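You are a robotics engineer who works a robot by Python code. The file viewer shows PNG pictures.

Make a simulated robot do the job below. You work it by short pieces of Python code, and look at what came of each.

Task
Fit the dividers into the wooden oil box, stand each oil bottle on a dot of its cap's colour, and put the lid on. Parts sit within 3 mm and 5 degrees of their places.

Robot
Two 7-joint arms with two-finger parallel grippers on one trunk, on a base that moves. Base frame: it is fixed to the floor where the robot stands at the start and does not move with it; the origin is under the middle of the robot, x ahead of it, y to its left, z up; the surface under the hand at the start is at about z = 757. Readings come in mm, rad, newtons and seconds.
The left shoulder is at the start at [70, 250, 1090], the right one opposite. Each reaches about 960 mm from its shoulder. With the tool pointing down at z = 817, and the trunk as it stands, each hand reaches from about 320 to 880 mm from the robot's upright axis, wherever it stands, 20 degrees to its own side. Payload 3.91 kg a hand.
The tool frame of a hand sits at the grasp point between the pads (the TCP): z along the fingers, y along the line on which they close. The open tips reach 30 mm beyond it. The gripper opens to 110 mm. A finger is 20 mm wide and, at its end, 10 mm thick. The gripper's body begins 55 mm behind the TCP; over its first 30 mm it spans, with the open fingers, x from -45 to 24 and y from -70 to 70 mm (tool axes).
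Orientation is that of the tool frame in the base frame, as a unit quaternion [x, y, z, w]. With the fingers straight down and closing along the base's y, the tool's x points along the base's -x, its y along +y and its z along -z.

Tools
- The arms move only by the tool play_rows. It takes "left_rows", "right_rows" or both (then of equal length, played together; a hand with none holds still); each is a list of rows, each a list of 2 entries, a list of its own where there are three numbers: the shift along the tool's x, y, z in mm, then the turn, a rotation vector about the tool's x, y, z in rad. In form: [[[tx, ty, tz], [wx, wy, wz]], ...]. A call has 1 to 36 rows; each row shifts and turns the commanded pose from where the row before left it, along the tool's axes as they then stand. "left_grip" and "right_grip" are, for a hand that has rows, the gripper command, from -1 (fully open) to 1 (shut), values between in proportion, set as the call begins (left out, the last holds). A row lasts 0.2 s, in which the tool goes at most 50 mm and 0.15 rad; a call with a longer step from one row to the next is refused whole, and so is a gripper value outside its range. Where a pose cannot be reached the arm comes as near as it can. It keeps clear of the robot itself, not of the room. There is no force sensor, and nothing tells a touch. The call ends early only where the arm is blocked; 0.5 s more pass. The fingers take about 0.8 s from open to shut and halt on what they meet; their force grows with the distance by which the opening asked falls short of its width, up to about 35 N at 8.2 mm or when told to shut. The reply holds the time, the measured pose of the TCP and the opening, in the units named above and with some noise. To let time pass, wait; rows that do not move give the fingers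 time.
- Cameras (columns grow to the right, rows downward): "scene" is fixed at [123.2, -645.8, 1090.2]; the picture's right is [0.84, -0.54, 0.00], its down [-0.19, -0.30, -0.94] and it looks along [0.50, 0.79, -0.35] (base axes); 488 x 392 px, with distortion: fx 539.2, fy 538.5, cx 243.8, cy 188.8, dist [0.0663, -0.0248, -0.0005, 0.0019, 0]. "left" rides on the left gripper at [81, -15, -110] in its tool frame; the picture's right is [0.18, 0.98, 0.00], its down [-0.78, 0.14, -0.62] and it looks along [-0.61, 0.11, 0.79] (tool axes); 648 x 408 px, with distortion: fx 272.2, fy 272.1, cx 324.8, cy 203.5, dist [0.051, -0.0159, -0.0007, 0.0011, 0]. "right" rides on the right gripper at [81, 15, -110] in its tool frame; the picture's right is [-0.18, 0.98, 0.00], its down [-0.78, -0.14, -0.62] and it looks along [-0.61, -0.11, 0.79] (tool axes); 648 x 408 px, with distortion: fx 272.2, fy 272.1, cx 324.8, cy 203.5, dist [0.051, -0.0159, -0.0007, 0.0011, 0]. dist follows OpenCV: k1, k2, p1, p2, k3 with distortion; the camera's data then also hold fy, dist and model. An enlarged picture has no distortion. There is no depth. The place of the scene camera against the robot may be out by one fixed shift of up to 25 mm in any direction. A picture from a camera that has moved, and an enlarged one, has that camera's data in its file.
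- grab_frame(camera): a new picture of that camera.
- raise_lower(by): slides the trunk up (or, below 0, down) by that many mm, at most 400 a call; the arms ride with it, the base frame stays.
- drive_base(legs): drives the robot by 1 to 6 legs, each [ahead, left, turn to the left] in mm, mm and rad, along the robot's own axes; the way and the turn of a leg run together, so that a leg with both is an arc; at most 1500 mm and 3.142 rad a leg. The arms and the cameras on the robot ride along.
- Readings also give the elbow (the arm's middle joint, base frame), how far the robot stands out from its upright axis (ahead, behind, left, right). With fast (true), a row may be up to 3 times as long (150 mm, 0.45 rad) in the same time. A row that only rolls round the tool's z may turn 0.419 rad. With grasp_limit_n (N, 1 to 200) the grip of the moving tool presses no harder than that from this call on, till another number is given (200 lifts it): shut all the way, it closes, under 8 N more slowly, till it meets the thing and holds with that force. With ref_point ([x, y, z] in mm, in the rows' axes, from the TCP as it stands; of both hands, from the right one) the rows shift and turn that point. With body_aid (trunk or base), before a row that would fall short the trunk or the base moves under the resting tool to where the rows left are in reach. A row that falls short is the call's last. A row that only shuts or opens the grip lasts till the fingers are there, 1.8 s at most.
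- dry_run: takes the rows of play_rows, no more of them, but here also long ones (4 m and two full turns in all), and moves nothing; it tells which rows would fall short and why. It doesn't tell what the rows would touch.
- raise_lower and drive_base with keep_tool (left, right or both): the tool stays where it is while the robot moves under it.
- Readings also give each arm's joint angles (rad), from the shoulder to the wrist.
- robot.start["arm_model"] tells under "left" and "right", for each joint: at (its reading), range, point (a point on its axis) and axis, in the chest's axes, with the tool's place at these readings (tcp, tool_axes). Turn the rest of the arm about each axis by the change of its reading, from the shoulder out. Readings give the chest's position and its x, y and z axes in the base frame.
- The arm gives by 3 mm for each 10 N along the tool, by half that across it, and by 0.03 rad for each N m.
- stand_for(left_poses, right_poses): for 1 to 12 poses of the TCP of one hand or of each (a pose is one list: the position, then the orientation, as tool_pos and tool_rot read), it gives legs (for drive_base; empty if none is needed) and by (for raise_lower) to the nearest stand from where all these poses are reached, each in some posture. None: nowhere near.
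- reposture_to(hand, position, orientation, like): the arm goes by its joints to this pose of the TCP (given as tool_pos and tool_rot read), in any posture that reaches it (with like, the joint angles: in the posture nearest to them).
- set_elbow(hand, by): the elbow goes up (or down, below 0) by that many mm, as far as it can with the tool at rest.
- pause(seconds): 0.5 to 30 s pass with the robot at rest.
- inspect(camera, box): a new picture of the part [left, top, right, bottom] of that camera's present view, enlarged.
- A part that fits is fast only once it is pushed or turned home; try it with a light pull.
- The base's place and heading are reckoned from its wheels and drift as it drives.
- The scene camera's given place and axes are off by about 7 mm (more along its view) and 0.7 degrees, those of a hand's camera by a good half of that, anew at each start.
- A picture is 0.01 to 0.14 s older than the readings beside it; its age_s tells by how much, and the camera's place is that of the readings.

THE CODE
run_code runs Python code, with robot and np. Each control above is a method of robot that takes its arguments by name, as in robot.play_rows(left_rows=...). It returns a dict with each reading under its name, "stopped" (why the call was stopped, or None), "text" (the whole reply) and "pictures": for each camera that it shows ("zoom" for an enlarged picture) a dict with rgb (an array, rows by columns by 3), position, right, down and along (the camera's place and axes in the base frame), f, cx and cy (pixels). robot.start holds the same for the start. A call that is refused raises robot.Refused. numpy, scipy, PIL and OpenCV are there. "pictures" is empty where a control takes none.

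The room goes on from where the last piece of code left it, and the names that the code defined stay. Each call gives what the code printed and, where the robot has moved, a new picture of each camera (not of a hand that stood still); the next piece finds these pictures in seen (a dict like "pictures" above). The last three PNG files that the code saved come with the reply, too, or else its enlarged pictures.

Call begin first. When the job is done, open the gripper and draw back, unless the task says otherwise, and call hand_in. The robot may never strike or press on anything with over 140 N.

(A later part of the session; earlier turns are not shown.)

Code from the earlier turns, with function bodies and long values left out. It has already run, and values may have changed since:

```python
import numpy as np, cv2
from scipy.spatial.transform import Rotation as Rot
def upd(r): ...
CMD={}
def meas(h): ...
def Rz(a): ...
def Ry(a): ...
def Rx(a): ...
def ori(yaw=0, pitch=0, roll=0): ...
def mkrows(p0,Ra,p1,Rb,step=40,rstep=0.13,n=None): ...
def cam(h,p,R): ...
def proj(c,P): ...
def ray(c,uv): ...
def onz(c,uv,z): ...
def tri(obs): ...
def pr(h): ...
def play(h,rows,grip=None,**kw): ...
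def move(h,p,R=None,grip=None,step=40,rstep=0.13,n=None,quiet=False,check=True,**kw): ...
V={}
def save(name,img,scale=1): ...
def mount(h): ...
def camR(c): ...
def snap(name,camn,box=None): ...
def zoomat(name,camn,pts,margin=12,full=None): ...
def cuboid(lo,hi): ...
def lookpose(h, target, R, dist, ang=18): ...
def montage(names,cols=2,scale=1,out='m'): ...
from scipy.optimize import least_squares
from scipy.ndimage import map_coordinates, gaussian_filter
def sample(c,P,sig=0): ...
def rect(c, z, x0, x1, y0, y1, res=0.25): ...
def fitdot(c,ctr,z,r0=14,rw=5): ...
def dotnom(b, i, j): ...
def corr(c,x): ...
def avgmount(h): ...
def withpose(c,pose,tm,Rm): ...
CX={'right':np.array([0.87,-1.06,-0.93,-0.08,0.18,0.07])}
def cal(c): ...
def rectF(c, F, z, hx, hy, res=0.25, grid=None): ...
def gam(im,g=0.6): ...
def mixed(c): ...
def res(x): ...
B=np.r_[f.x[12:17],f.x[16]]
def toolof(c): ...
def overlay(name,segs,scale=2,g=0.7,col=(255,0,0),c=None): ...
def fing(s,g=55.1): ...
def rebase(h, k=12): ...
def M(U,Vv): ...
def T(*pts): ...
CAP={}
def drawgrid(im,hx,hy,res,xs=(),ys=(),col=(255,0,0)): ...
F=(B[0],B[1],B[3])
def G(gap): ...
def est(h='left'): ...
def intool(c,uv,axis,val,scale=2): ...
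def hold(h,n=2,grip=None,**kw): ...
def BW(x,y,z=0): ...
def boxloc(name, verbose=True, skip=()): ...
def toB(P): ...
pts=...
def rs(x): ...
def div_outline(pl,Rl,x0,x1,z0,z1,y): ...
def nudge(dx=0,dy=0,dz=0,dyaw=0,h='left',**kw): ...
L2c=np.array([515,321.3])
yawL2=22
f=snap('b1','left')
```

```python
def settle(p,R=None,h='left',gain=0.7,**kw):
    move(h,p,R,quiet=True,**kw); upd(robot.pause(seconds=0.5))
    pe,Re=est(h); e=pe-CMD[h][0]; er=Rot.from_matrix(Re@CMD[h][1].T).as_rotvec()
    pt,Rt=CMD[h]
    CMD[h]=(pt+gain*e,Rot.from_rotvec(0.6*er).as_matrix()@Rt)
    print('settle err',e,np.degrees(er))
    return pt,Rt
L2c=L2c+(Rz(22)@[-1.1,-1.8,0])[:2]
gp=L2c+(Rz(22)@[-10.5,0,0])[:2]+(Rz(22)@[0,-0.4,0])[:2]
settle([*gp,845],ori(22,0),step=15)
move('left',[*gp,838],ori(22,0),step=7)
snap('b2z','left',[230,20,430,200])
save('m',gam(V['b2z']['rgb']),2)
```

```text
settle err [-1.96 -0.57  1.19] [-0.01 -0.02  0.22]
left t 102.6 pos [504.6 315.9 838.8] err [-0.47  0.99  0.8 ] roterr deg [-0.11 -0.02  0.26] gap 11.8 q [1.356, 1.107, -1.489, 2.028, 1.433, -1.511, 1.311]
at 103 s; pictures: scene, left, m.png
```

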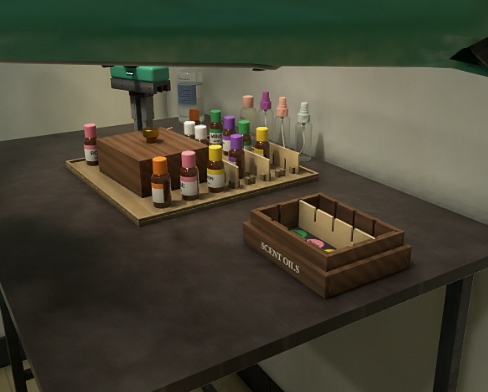

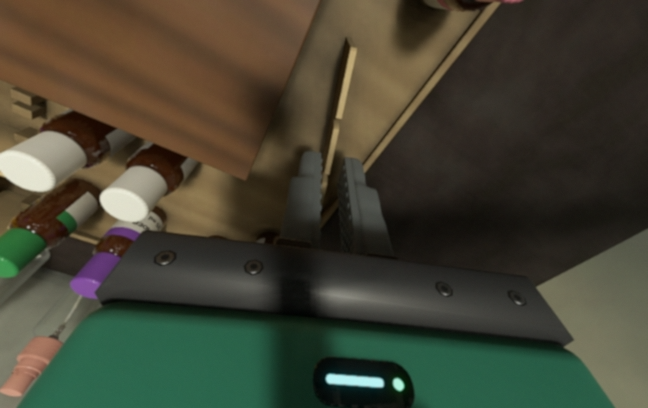

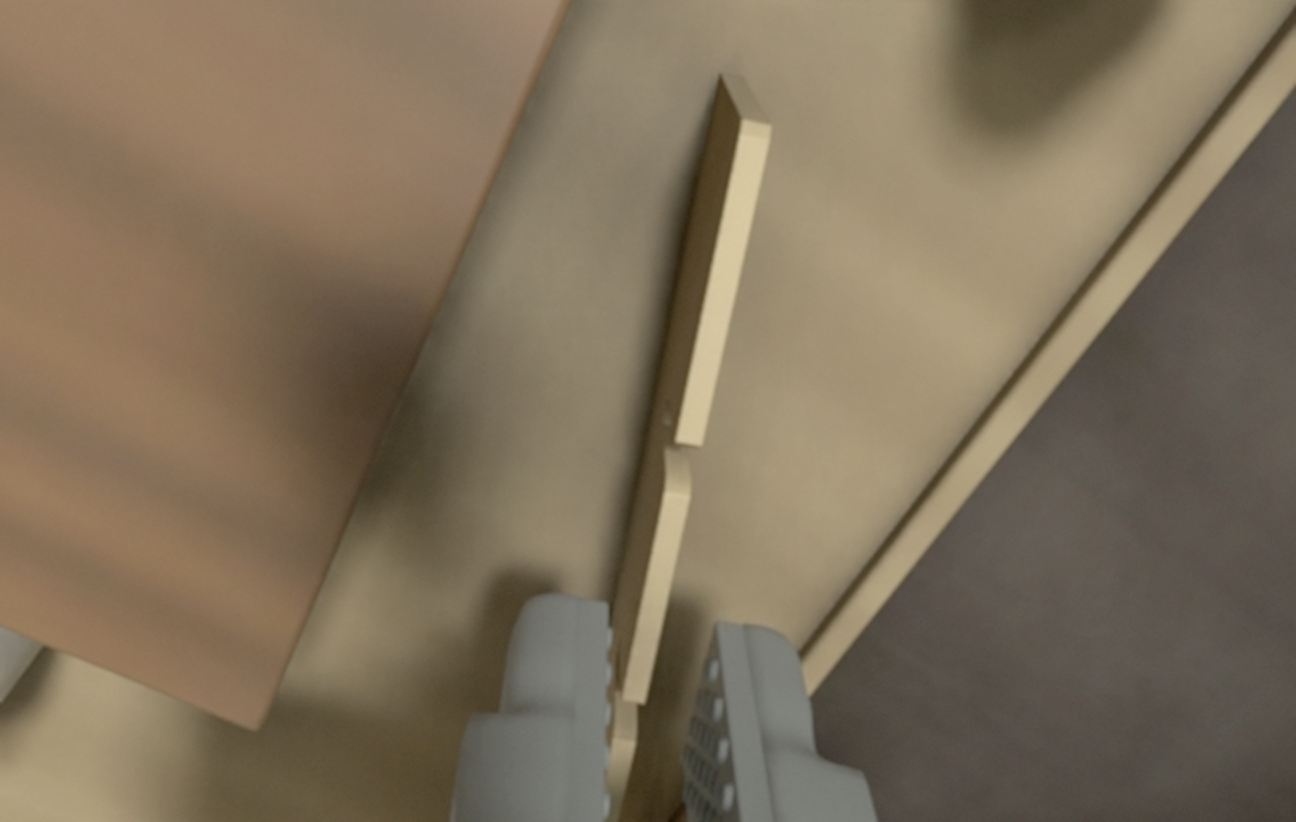

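```python
q=intool('b2z',[(743,120),(771,124),(623,699),(646,702)],2,838.5-802.5); print(q)
dy=q[2:,1].mean()-0.4
gp=gp+(Rz(22)@[0,dy,0])[:2]
move('left',[*gp,818.5],step=6)
hold('left',1,1.0); hold('left',2); pr('left')
print(est()[0])
move('left',[*gp,830],step=5,quiet=True)
move('left',[*gp,930],step=25)
snap('b4z','left',[230,20,430,200])
save('m',gam(V['b4z']['rgb']),2)
```

```text
[[61.62 -1.27 36.  ]
 [61.76  1.6  36.  ]
 [-7.52 -1.34 36.  ]
 [-7.44  1.78 36.  ]]
left t 103.7 pos [505.5 316.4 818.4] err [ 0.36  1.65 -0.1 ] roterr deg [-0.11 -0.02  0.26] gap 11.8 q [1.328, 1.101, -1.518, 2.018, 1.398, -1.47, 1.311]
left t 104.8 pos [505.7 316.6 818.8] err [0.56 1.85 0.3 ] roterr deg [-0.11 -0.02  0.26] gap 1.8 q [1.33, 1.101, -1.518, 2.018, 1.4, -1.471, 1.311]
[505.45 315.5  819.06]
left t 107.2 pos [504.5 316.7 930. ] err [-0.64  1.95  0.  ] roterr deg [0.   0.   0.26] gap 1.8 q [1.461, 1.108, -1.365, 2.044, 1.574, -1.689, 1.318]
at 107 s; pictures: scene, left, m.png
```

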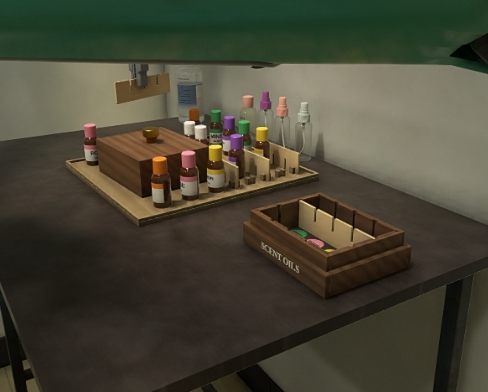

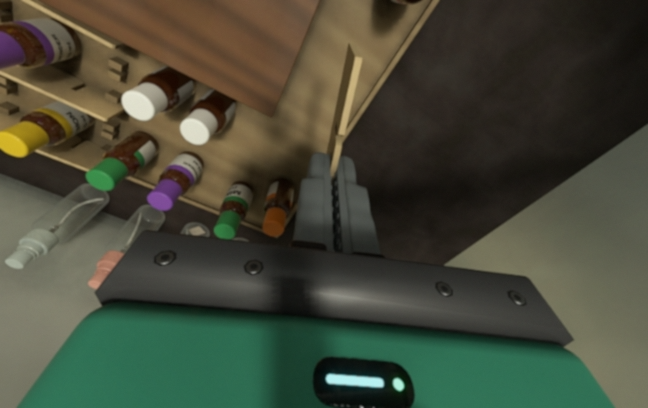

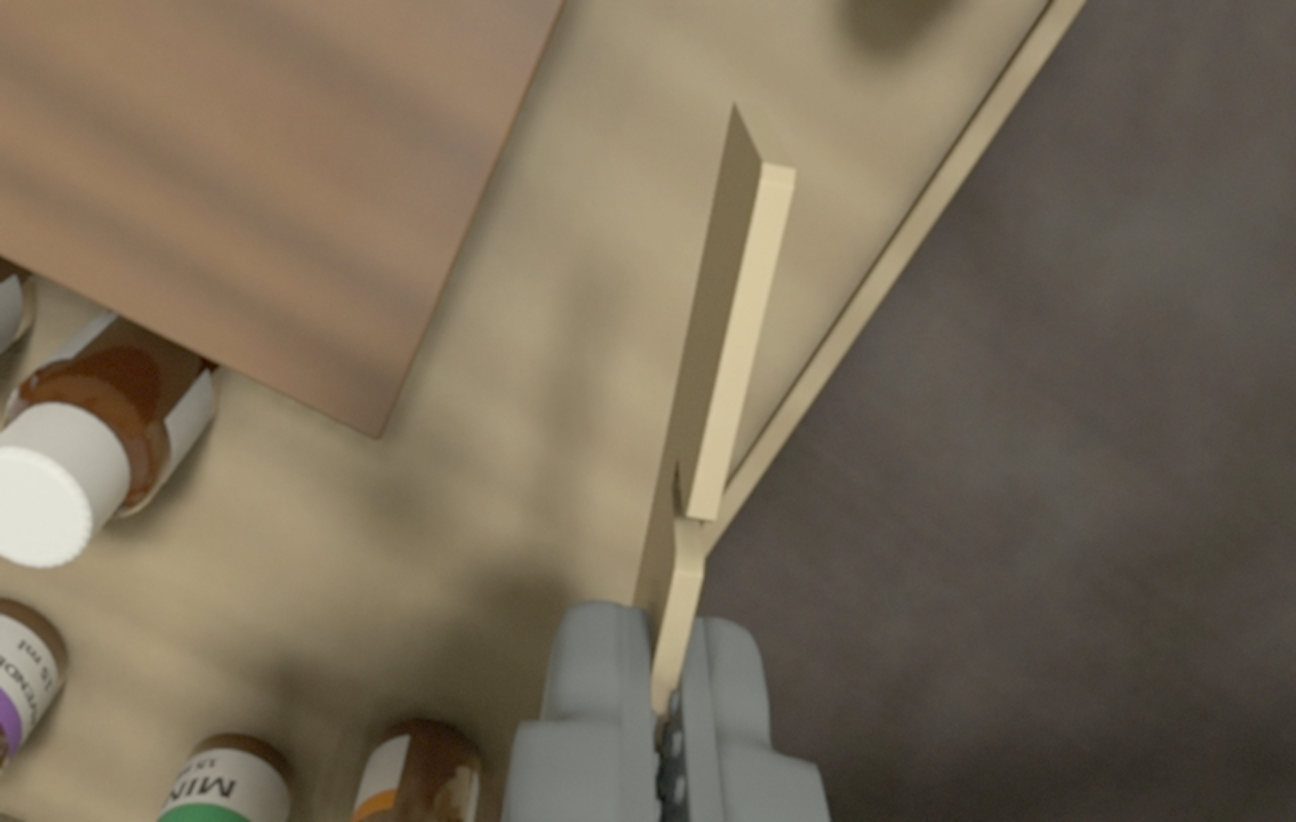

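```python
qa=intool('a5z',[(759,174),(790,178)],2,17.3); qb=intool('b4z',[(763,163),(796,168)],2,16.6); print(qa,qb,intool('b4z',[(734,102)],2,53.6))
xe=qb[:,0].mean(); ye=qb[:,1].mean()
def align(target,R,zoombox=(230,20,430,200),tol=0.35,iters=3,name='al'):
    # target: wanted tool x,y in box frame
    for it in range(iters):
        upd(robot.pause(seconds=0.5)); snap(name,'left',zoombox); pl,Rl=boxloc(name)
        e=np.array(target)-pl[:2]; er=np.degrees(Rot.from_matrix(Rz(B[3]).T@R@Rl.T).as_rotvec())
        print('  align err',e,er)
        if np.abs(e).max()<tol and abs(er[2])<0.3: break
        if it<iters-1: nudge(e[0],e[1],0,er[2]*0.8 if abs(er[2])>0.2 else 0,quiet=True)
    return pl,Rl
RL=ori(-90+B[3],0)
move('left',[530,50,935],ori(-60,0),quiet=True)
tx,ty=-17.6-0.5,71.15-xe
move('left',BW(tx,ty,900),RL,quiet=True)
move('left',BW(tx,ty,866),step=12)
pl,Rl=align((tx,ty),RL)
nudge(0,0,860-pl[2],step=3)
pl,Rl=align((tx,ty),RL,iters=2)
snap('e','left',[300,10,400,73]); snap('s','scene',[260,175,380,265])
save('m',gam(V['e']['rgb']),1.3); save('m2',gam(V['s']['rgb']),2.2)
```

```text
[[60.08 -0.86 17.3 ]
 [60.25  1.97 17.3 ]] [[61.11 -0.81 16.6 ]
 [61.23  2.19 16.6 ]] [[60.94 -0.8  53.6 ]]
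left t 113.3 pos [ 511.2 -177.   864.5] err [ 1.25  1.06 -1.5 ] roterr deg [ 0.24 -0.25  0.33] gap 1.8 q [1.463, -0.093, -1.531, 1.422, 1.449, -1.604, -0.073]
dots 4 corr [-0.12  0.3  -0.05] rms 0.06278721171309655 tool in box [-17.27  11.06 865.3 ]
  align err [-0.83 -1.08] [-0.21  0.25 -0.23]
dots 3 corr [-0.68  0.71 -0.07] rms 0.039442441115152535 tool in box [-18.87  10.06 865.43]
  align err [ 0.77 -0.08] [-0.22  0.22  0.32]
dots 3 corr [-0.17  0.51 -0.06] rms 0.04314977389492072 tool in box [-18.09  10.62 865.48]
  align err [-0.01 -0.64] [-0.29  0.12 -0.18]
left t 117.2 pos [ 510.7 -178.5  861. ] err [0.84 0.72 0.48] roterr deg [ 0.24 -0.08  0.17] gap 1.8 q [1.456, -0.098, -1.534, 1.417, 1.443, -1.602, -0.075]
dots 3 corr [-0.5   0.36 -0.06] rms 0.037676156941328136 tool in box [-17.8    9.71 860.63]
  align err [-0.3   0.27] [-0.32  0.07 -0.15]
at 118 s; pictures: scene, left, m.png, m2.png
```

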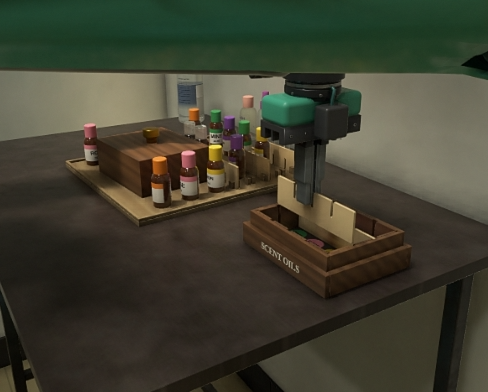

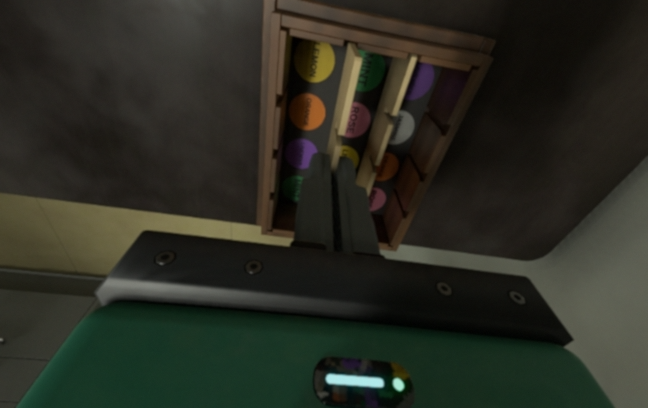

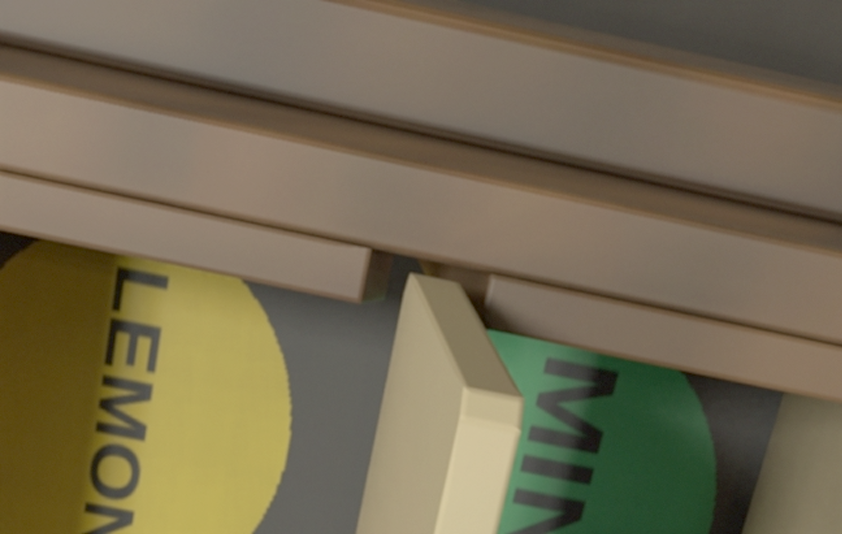

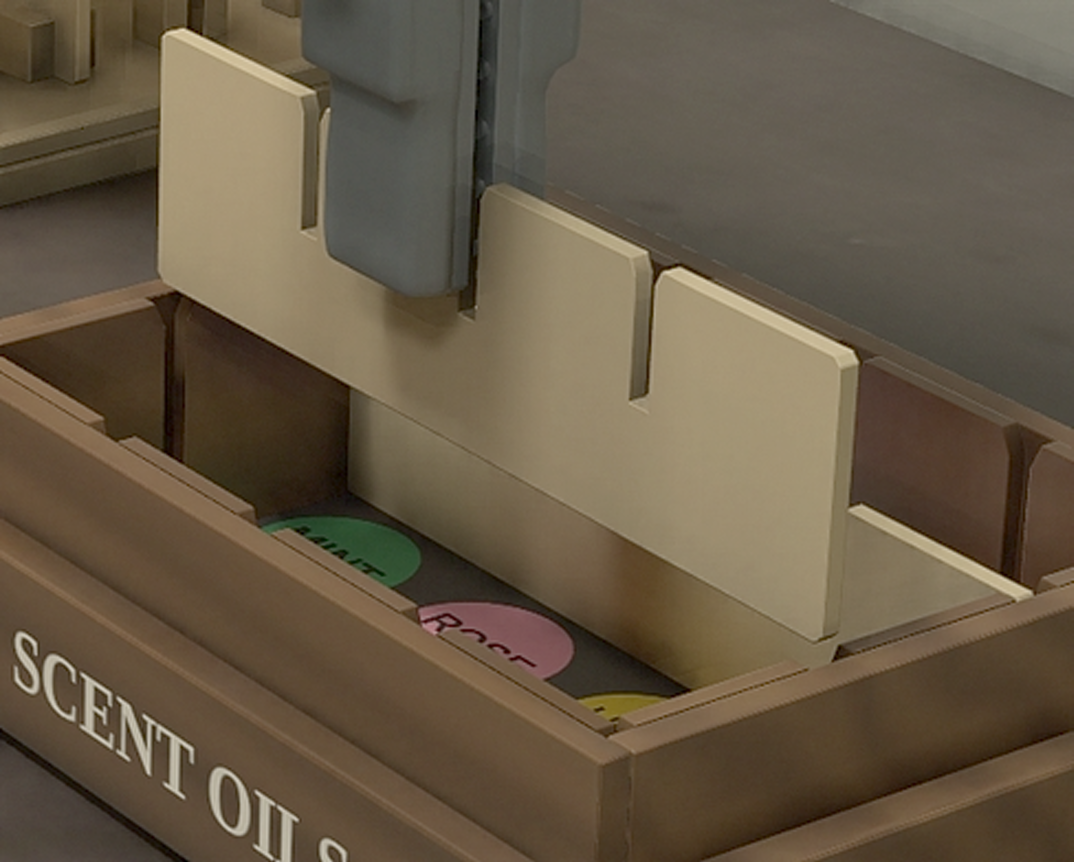

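```python
nudge(-0.2,0.1,-12,step=2)
snap('e','left',[300,10,400,73]); snap('s','scene',[260,175,380,265]); snap('al','left',(230,20,430,200)); boxloc('al')
save('m',gam(V['e']['rgb']),1); save('m2',gam(V['s']['rgb']),1.8)
```

```text
left t 119.4 pos [ 509.6 -178.3  847.8] err [-0.07  0.82 -0.72] roterr deg [ 0.24 -0.08  0.17] gap 1.8 q [1.438, -0.098, -1.548, 1.412, 1.428, -1.588, -0.079]
dots 4 corr [ 0.31 -0.39 -0.08] rms 0.04788761910446223 tool in box [-17.53   9.91 847.89]
at 119 s; pictures: scene, left, m.png, m2.png
```

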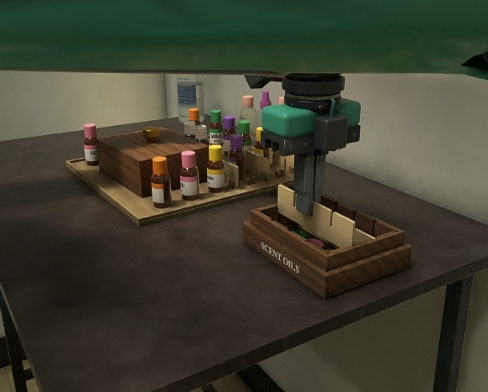

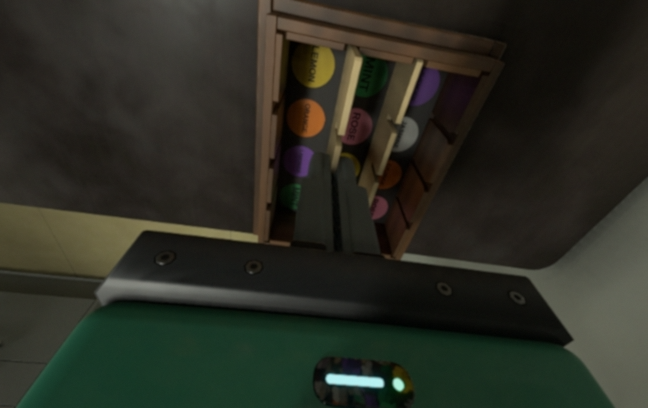

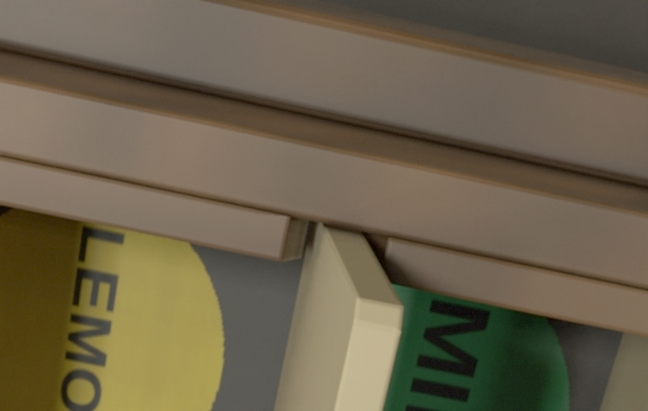

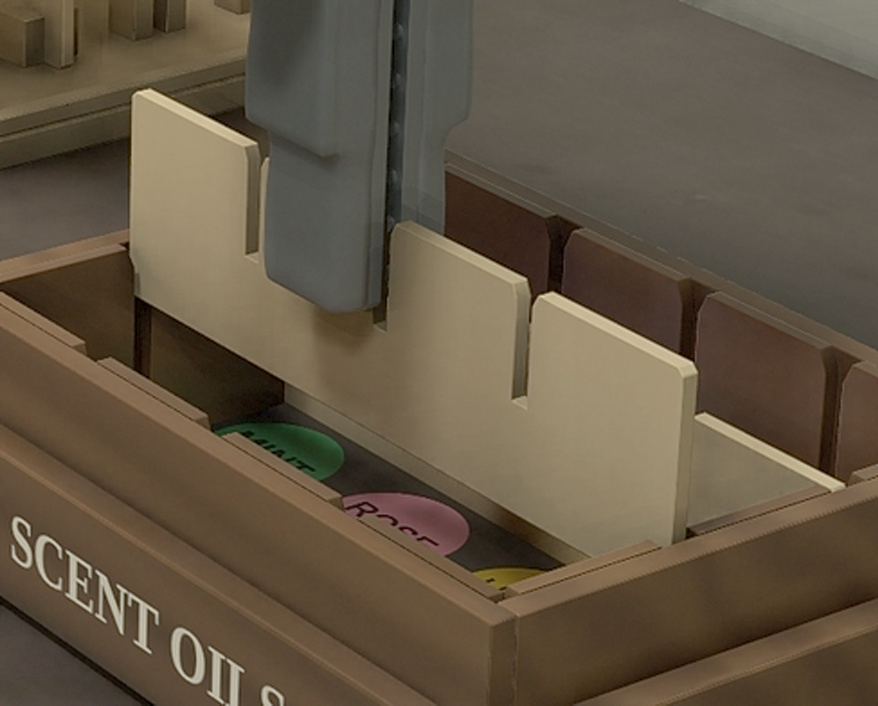

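```python
nudge(-0.3,0.1,-27,step=3)
nudge(0,0,-3.3,step=1.5)
snap('al','left',(230,20,430,200)); boxloc('al')
hold('left',3,G(12)); pr('left')
nudge(0,0,30,step=8,quiet=True)
snap('s','scene',[260,175,400,280])
move('left',BW(22,0,905),ori(B[3],8))
upd(robot.pause(seconds=0.5))
f=snap('c0','left'); zoomat('c0z','left',cuboid([468,-266,762],[588,-110,802]),margin=4,full=f); boxloc('c0z')
save('m',gam(drawgrid(rectF(cal('c0z'),F,803,65,82,res=0.125),65,82,0.125,(17.6,-17.6,54,-54),(35.2,0,-35.2,71.5,-71.5)))); save('m2',gam(V['s']['rgb']),1.8)
```

```text
left t 121.6 pos [ 510.7 -177.8  822.7] err [1.33 1.21 1.18] roterr deg [ 0.24 -0.08  0.17] gap 1.8 q [1.401, -0.099, -1.573, 1.4, 1.396, -1.559, -0.084]
left t 122.4 pos [ 511.6 -179.   818.3] err [2.23 0.01 0.08] roterr deg [ 0.16 -0.    0.17] gap 1.8 q [1.396, -0.099, -1.576, 1.398, 1.391, -1.553, -0.087]
dots 4 corr [-1.01  0.4  -0.08] rms 0.12116225187288797 tool in box [-17.41   9.61 818.41]
left t 123.4 pos [ 511.1 -179.1  817.9] err [ 1.73 -0.09 -0.32] roterr deg [ 0.16 -0.    0.17] gap 11.8 q [1.395, -0.098, -1.576, 1.398, 1.391, -1.553, -0.086]
left t 127.5 pos [ 550.8 -188.5  904.7] err [ 0.94  0.28 -0.3 ] roterr deg [ 0.38 -0.09 -0.12] gap 11.8 q [1.477, -0.168, -1.415, 1.162, 1.546, -1.726, 1.312]
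dots 8 corr [-0.43 -0.66 -0.11] rms 0.06471077596991774 tool in box [ 23.06  -0.32 904.6 ]
at 128 s; pictures: scene, left, m.png, m2.png
```

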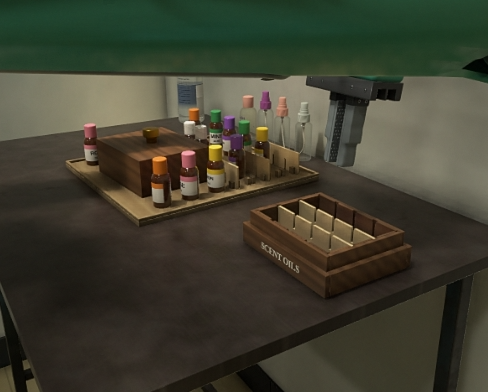

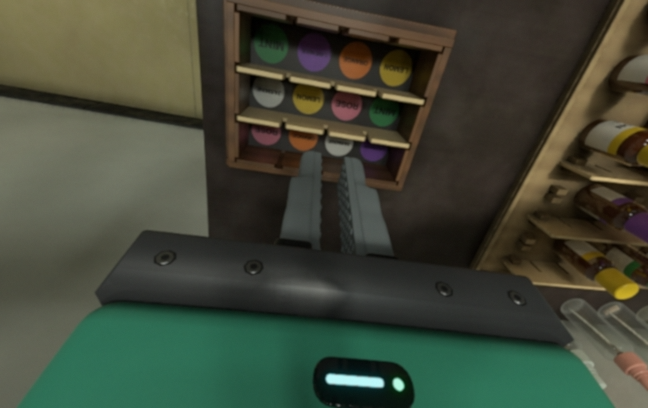

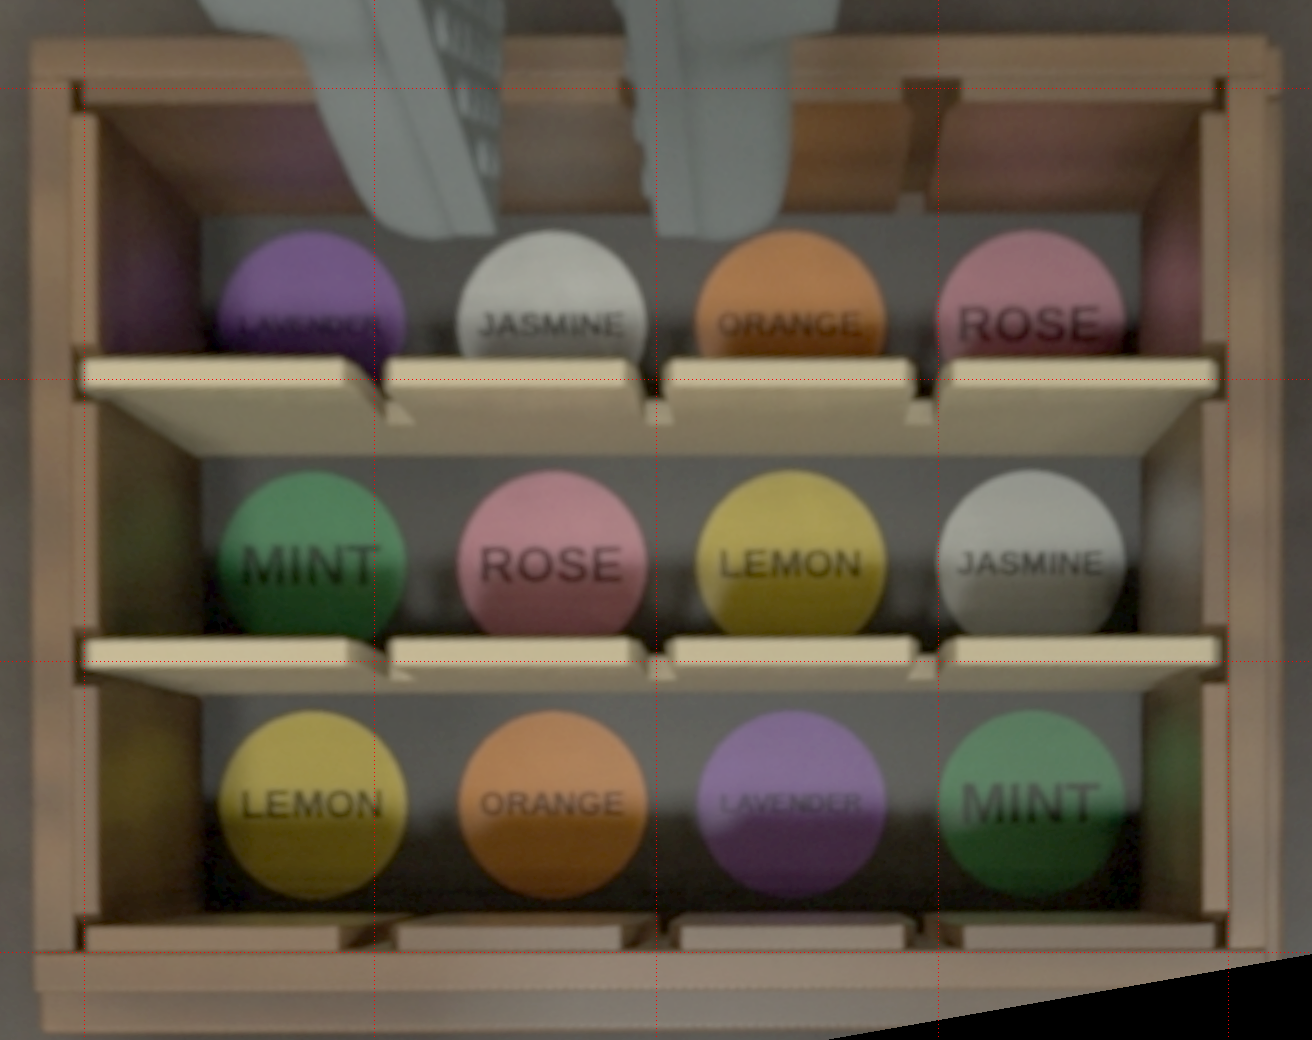

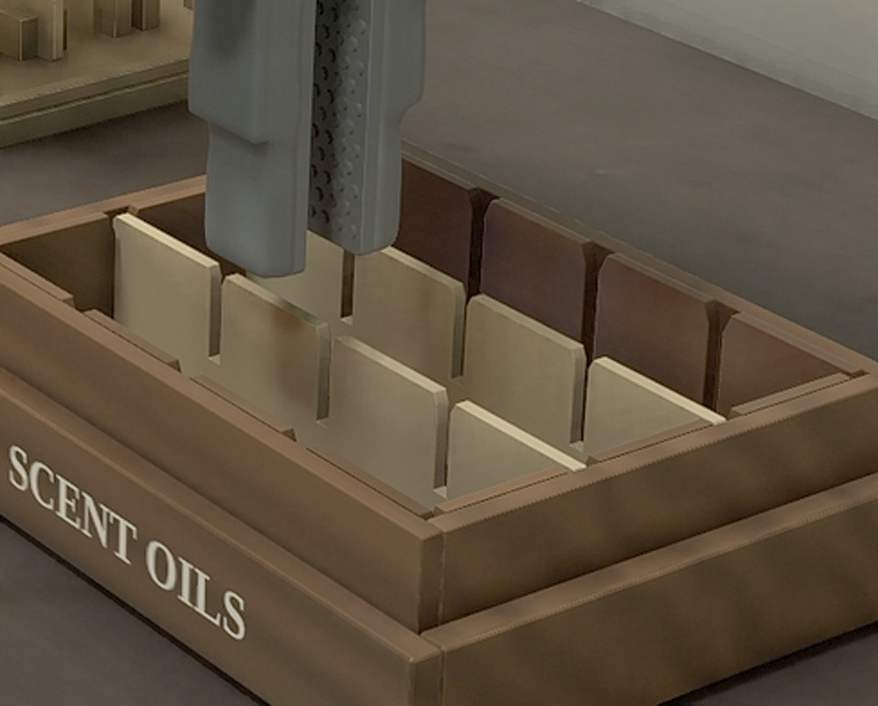

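```python
print('finger',intool('b2z',[(469,714),(512,640),(608,602),(719,623),(800,660),(862,770)],0,9.0))
move('left',[590,-20,960],ori(-45,0),quiet=True)
move('left',[600,65,930],ori(-88.3,0)); upd(robot.pause(seconds=0.5))
snap('d0','left'); snap('d0z','left',[170,0,520,220])
move('left',[640,70,940],ori(-88.3,0)); upd(robot.pause(seconds=0.5))
snap('d1','left'); snap('d1z','left',[170,0,520,220])
snap('ds','scene',[170,80,330,208])
for n in ('d0z','d1z'): save(n,gam(rectF(cal(n),(615,105,1.7),802.5,100,70,res=0.125)).transpose(1,0,2)[:,::-1])
save('m',gam(V['ds']['rgb']),2.5)
```

```text
finger [[  9.   -20.27   1.07]
 [  9.   -17.    17.64]
 [  9.    -6.12  30.6 ]
 [  9.     7.71  29.76]
 [  9.    17.26  23.61]
 [  9.    21.55   1.55]]
left t 131.3 pos [600.1  65.9 931.2] err [0.1 0.9 1.2] roterr deg [ 0.25 -0.24 -0.08] gap 11.8 q [1.501, 0.431, -1.401, 1.634, 1.506, -1.714, -0.353]
left t 132.6 pos [640.3  70.8 940.2] err [0.3 0.8 0.2] roterr deg [ 0.24 -0.08  0.08] gap 11.8 q [1.518, 0.394, -1.391, 1.489, 1.503, -1.726, -0.456]
at 133 s; pictures: scene, left, d0z.png, d1z.png, m.png
```

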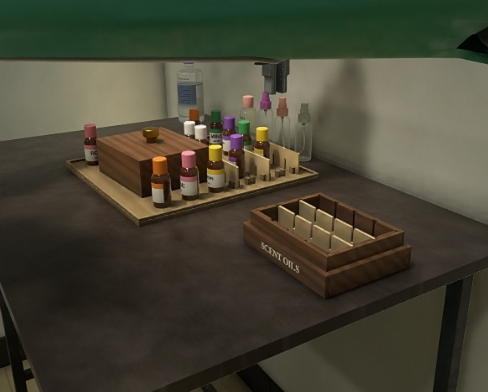

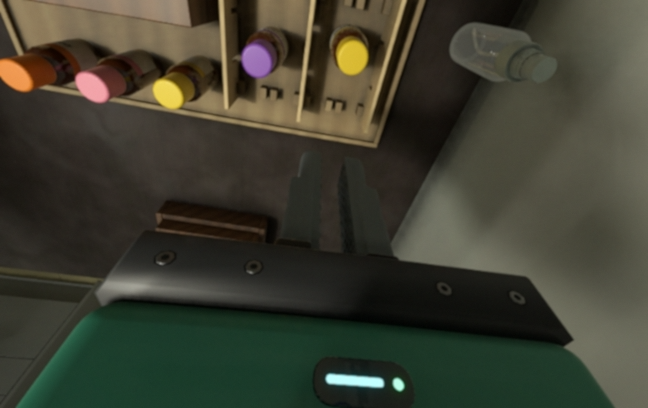

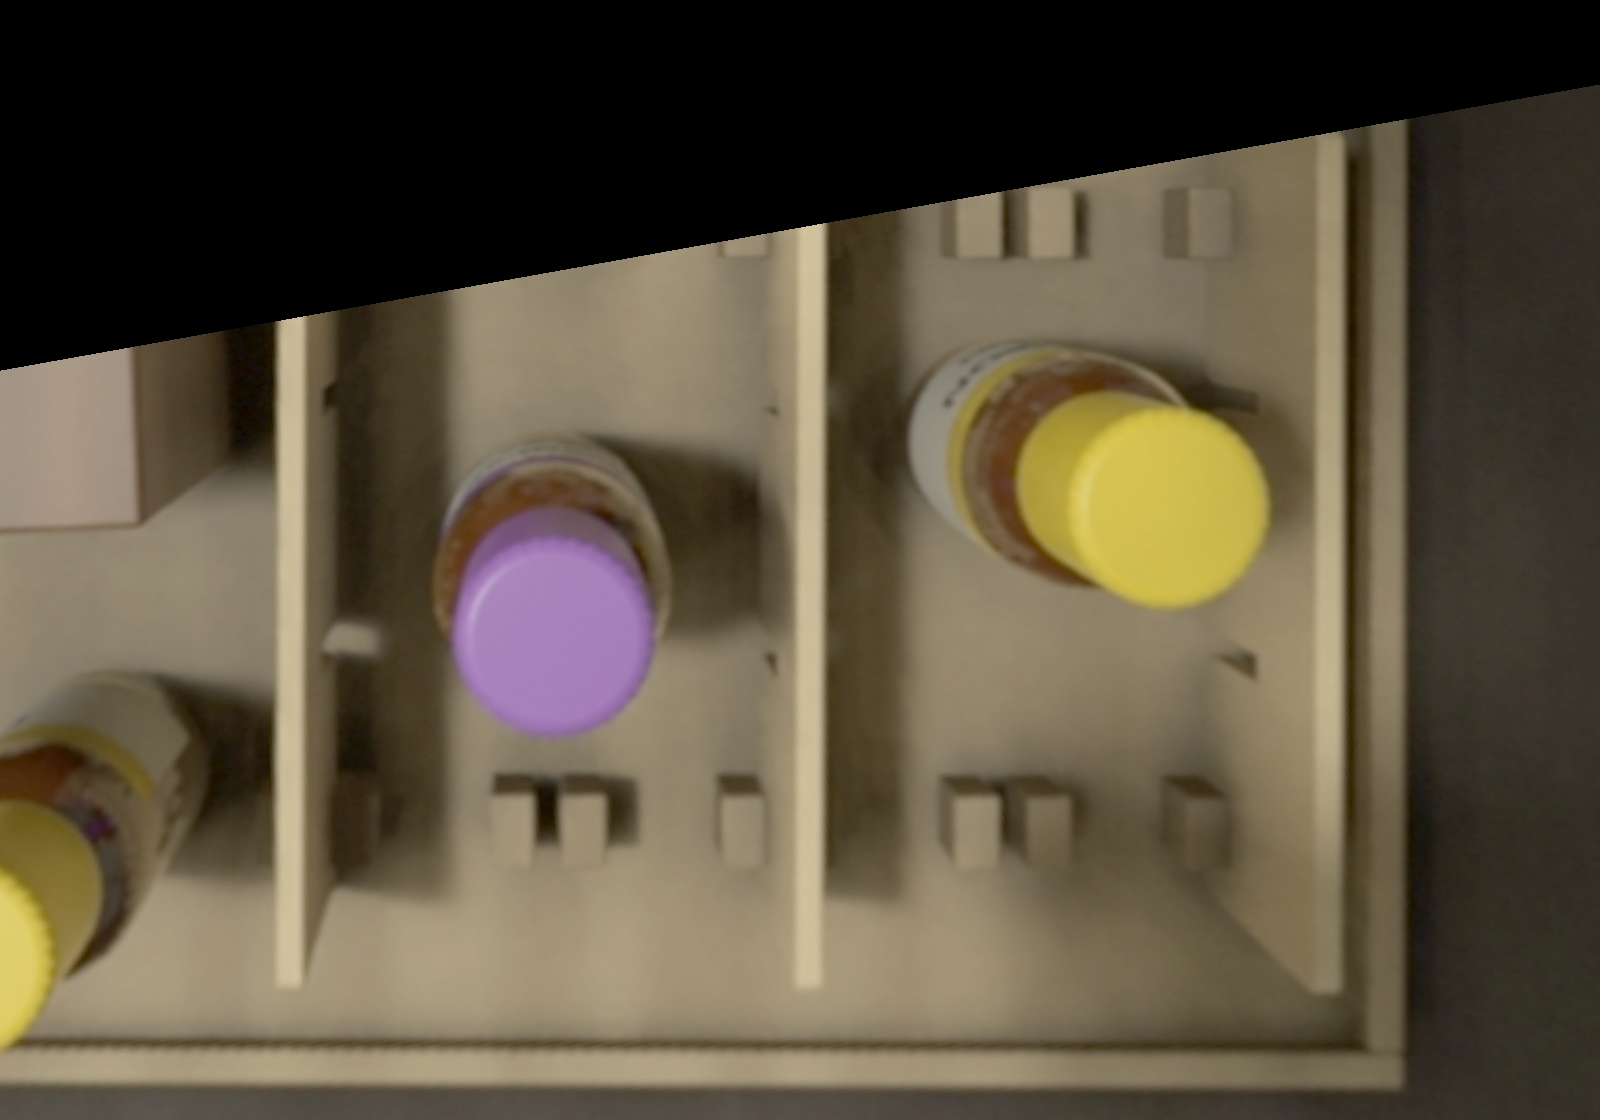

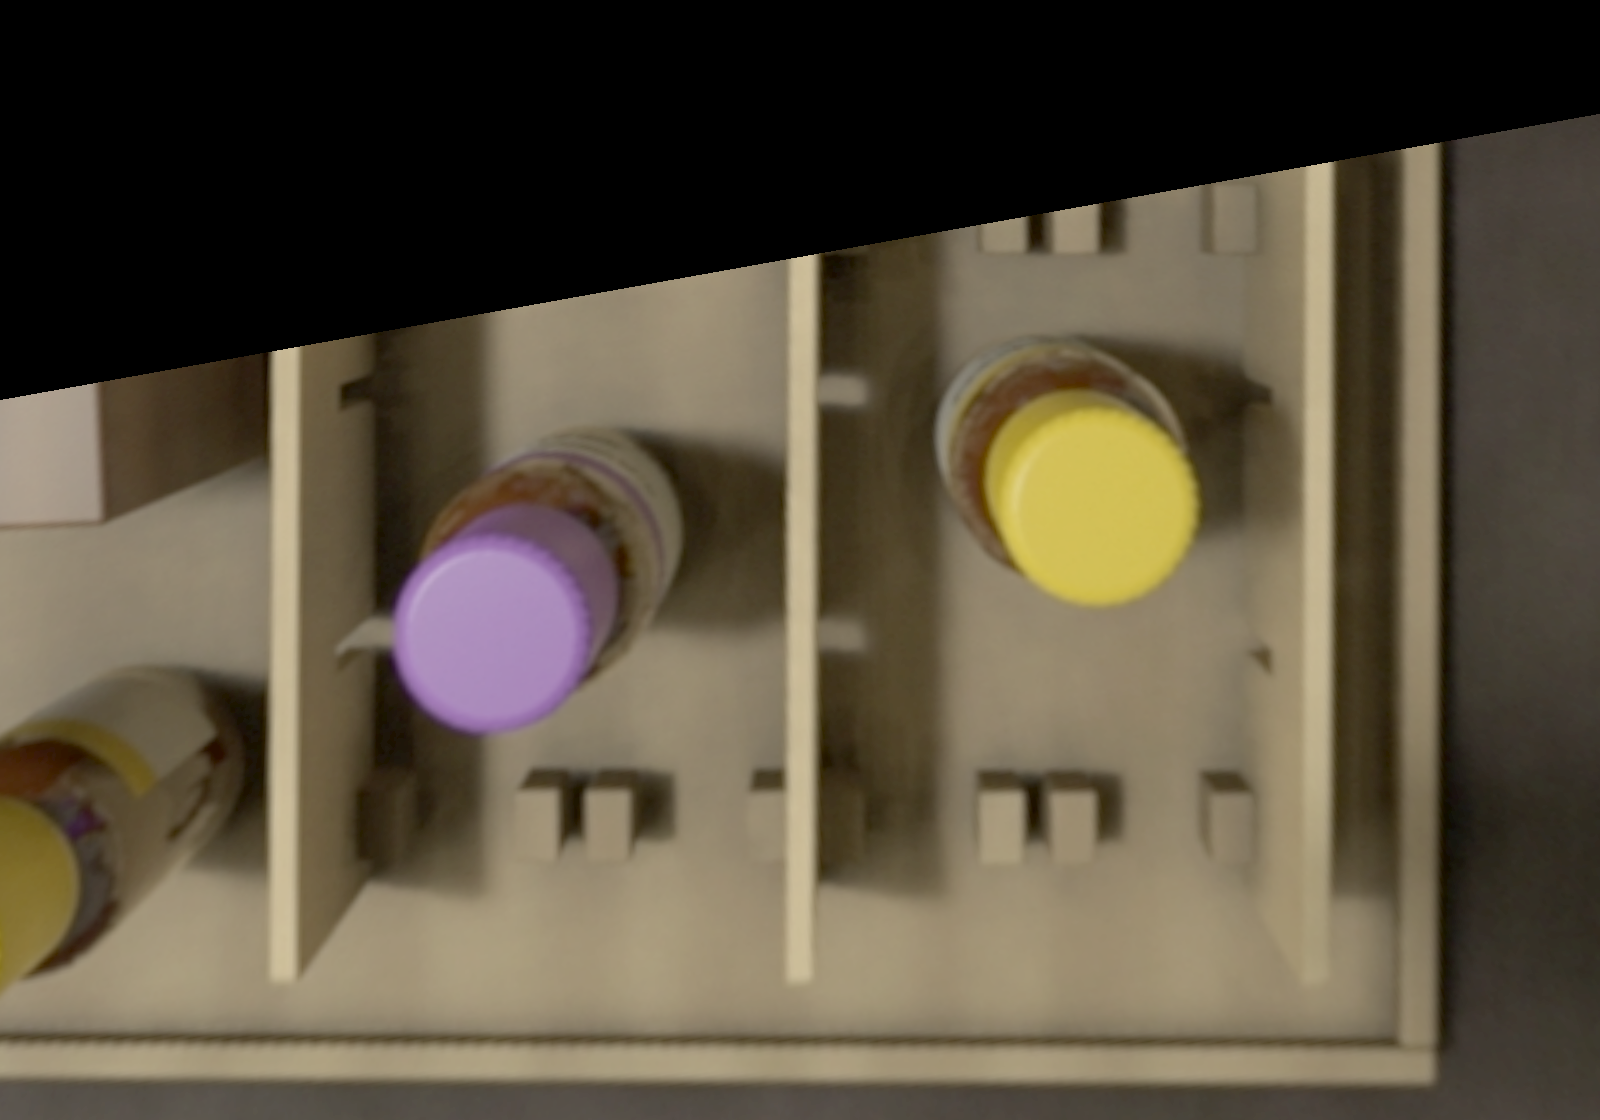

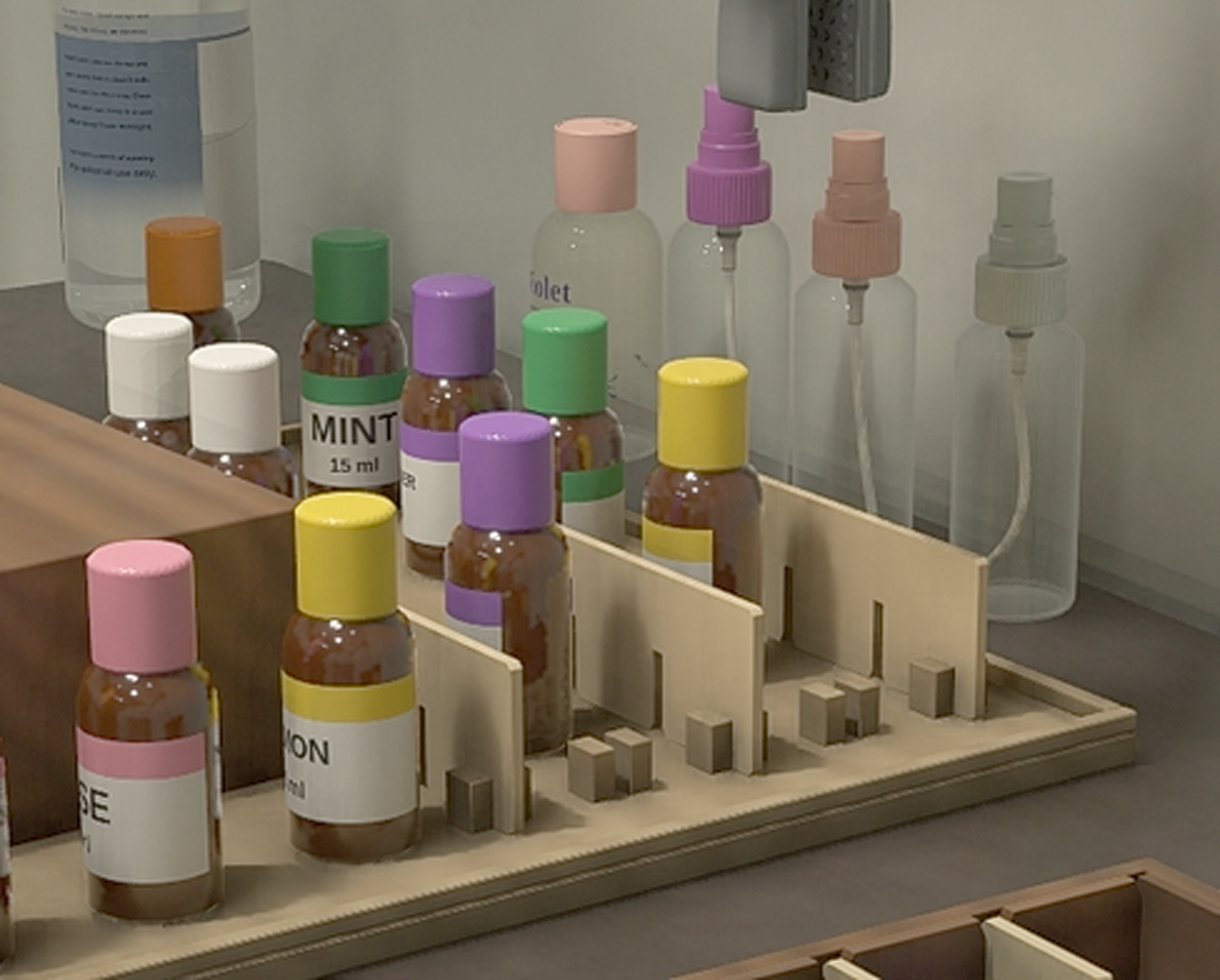

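```python
def fitcap(c,ctr,z,r0=10.5,rw=4):
    ctr=np.array(ctr,float)[:2]
    col=sample(c,np.array([[ctr[0]+a,ctr[1]+b,z] for a in(-3,0,3) for b in(-3,0,3)])).mean(0)
    dv=ctr-c['position'][:2]; a0=np.arctan2(dv[1],dv[0])
    for it in range(3):
        th=a0+np.linspace(-1.6,1.6,50); rs=np.arange(r0-rw,r0+rw,0.1)   # far half of the top rim is a clean silhouette
        P=np.stack([ctr[0]+np.cos(th)[:,None]*rs,ctr[1]+np.sin(th)[:,None]*rs,np.full((len(th),len(rs)),z)],-1)
        im=gaussian_filter(sample(c,P),(0,2,0)); g=np.linalg.norm(np.gradient(im,axis=1),axis=-1)
        k=g.argmax(1); pts=P[np.arange(len(th)),k,:2]
        f=least_squares(lambda x:np.r_[np.linalg.norm(pts-x[:2],axis=1)-x[2],(x[2]-r0)*1.0],[*ctr,r0],loss='cauchy',f_scale=0.2)
        ctr=f.x[:2]; inl=(np.abs(f.fun[:-1])<0.35).mean(); rw=max(2,rw-1)
    return ctr,f.x[2],inl
views=['t0z','s0z','s1z','s2z','s3z','s4z','a0','a1','d0z','d1z','b0']
for k in CAP:
    obs=[]
    for n in views:
        c=cal(n); uv=proj(c,CAP[k])[0]; H,W=c['rgb'].shape[:2]
        if not(15<uv[0]<W-15 and 15<uv[1]<H-15): continue
        ctr,r,inl=fitcap(c,CAP[k],838)
        if inl>0.85 and np.linalg.norm(ctr-CAP[k][:2])<3: obs.append((c,proj(c,[*ctr,838])[0],r))
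    if len(obs)>=2:
        P,e=tri([o[:2] for o in obs]); Q=np.array([onz(o[0],o[1],838)[0] for o in obs])
        print(k,len(obs),P,'z838',Q.mean(0)[:2],Q.std(0)[:2],np.mean([o[2] for o in obs]).round(2)); CAP[k]=Q.mean(0)
    else: print(k,len(obs),CAP[k])
sp={'pink1':(140,558),'yellow1':(346,508),'purple1':(506,426),'yellow2':(703,371),'green1':(565,320),'purple2':(453,286),'green2':(350,239),'white1':(234,357),'white2':(149,325),'orange2':(184,226)}
def rs(x):
    c=corr(V['a5s'],x[:6]); c2=corr(V['ds'],x[:6])
    a=[(proj(c,BW(P[0],P[1],P[2]+(x[6] if P[2]>800 else x[7])))[0]-((np.array(uv)+.5)/2.5-.5))/0.7 for P,uv in pts]
    b=[(proj(c2,CAP[k])[0]-((np.array(uv)+.5)/2.5-.5))/1.2 for k,uv in sp.items()]
    return np.r_[np.concatenate(a),np.concatenate(b),x[:3]/15,x[3:6]/0.6,x[6:]/1.5]
f=least_squares(rs,np.zeros(8)); print(f.x,f.fun.round(1)); CX['scene']=f.x[:6]
sc=lambda u,v:(cal('ds'),((u+.5)/2.5-.5,(v+.5)/2.5-.5))
print('spray1',tri([sc(1026,177),(cal('d1'),(544,68))]))
print('spray2',tri([sc(858,135),(cal('a1'),(535,264))]))
print('spray3',tri([sc(729,90),(cal('a1'),(608,204))]))
print('wall/table',onz(cal('d1'),[(480,110),(400,230)],757))
```

```text
purple1 5 [583.32 102.82 839.62] z838 [583.34 102.39] [0.37 0.35] 10.24
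yellow2 4 [647.33 118.23 840.61] z838 [647.97 117.66] [0.59 0.46] 10.5
white1 6 [563.73 193.26 840.71] z838 [564.08 192.77] [0.65 1.  ] 10.5
white2 8 [561.68 231.77 840.27] z838 [562.   231.65] [0.55 0.96] 10.57
green1 2 [650.12 178.82 834.47] z838 [648.68 178.34] [0.38 0.53] 10.31
purple2 4 [644.13 224.66 840.41] z838 [645.52 224.64] [0.82 0.82] 10.41
green2 3 [650.34 286.66 841.36] z838 [652.39 287.36] [0.48 0.98] 10.42
yellow1 3 [521.69  66.37 839.46] z838 [521.6   65.83] [0.44 0.39] 10.4
pink1 2 [470.26  59.69 838.89] z838 [470.13  59.34] [0.23 0.4 ] 10.36
orange1 1 [422.3   56.56 837.78]
pink2 1 [400.95 316.9  837.78]
orange2 1 [621.53 327.04 837.78]
[ -8.85  12.97 -10.3   -0.32   0.58   0.71   0.05  -3.06] [-1.2  0.   0.3  0.3  1.3 -0.2 -0.6  0.  -1.4 -0.6  1.7  0.2  1.1  0.6 -0.3  0.3  0.   0.1 -0.3 -0.1  0.4 -0.1  0.9 -0.5 -0.  -0.1  0.3  0.2 -1.2
  0.1 -0.6  0.9 -0.7 -0.5  1.   1.2  0.  -2. ]
spray1 (array([759.95, 138.68, 866.19]), [array([-1.3,  0.9]), array([1.1, 1.1])])
spray2 (array([757.05, 203.04, 867.28]), [array([ 0.1, -0.2]), array([-0.2, -0.2])])
spray3 (array([757.45, 261.86, 870.15]), [array([ 0.3, -0.4]), array([-0.6, -0.4])])
wall/table [[803.83  85.02 757.  ]
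 [786.11 -96.29 757.  ]]
at 133 s; pictures: none, as the robot has not moved
```

```python
for k in CAP:
    Q=[]
    for n in views:
        c=cal(n); uv=proj(c,CAP[k])[0]; H,W=c['rgb'].shape[:2]
        if not(15<uv[0]<W-15 and 15<uv[1]<H-15): continue
        ctr,r,inl=fitcap(c,CAP[k],840)
        if inl>0.85 and np.linalg.norm(ctr-CAP[k][:2])<4: Q.append(ctr)
    if Q: CAP[k]=np.r_[np.mean(Q,0),840]
    print(k,len(Q),CAP[k],np.std(Q,0) if Q else None)
def TW(x,y,z=0): return np.array([615,105,0])+Rz(1.7)@np.array([x,y,z],float)
RS=ori(-88.35,0)
hold('left',1,G(9.5))
move('left',TW(0.7,-3.6,900),RS,quiet=True)
settle(TW(0.7,-3.6,876),RS,step=12)
move('left',TW(0.7,-3.6,872),RS,step=4)
upd(robot.pause(seconds=0.5))
snap('g','left',[230,20,430,200])
def fingers(name,gap,dz=0):
    p,R=toolof(V[name]); segs=[]
    for s in(-1,1):
        for zz,t in((30,10),(0,15)):
            segs.append([p+R@np.array(q)+[0,0,dz] for q in [(10,s*gap/2+.4,zz),(10,s*(gap/2+t)+.4,zz),(-10,s*(gap/2+t)+.4,zz),(-10,s*gap/2+.4,zz),(10,s*gap/2+.4,zz)]])
    return segs
save('m',gam(V['g']['rgb']),2)
```

```text
purple1 6 [583.39 102.9  840.  ] [0.25 0.3 ]
yellow2 4 [647.47 118.13 840.  ] [0.49 0.22]
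white1 6 [563.82 193.11 840.  ] [0.32 0.64]
white2 8 [561.7  231.73 840.  ] [0.24 0.56]
green1 3 [647.97 177.69 840.  ] [0.5  0.86]
purple2 5 [644.43 224.68 840.  ] [0.31 0.5 ]
green2 3 [651.13 286.96 840.  ] [0.1  0.71]
yellow1 3 [521.75  66.58 840.  ] [0.27 0.26]
pink1 2 [470.52  60.1  840.  ] [0.48 0.26]
orange1 1 [422.86  54.72 840.  ] [0. 0.]
pink2 1 [401.44 315.57 840.  ] [0. 0.]
orange2 1 [621.45 326.34 840.  ] [0. 0.]
settle err [ 0.16 -0.39  0.42] [ 0.39 -0.24  0.13]
left t 136.7 pos [616.6 102.  872.1] err [0.79 0.58 0.1 ] roterr deg [-0.08  0.24  0.13] gap 8.9 q [1.44, 0.499, -1.445, 1.611, 1.457, -1.637, -0.44]
at 137 s; pictures: scene, left, m.png
```

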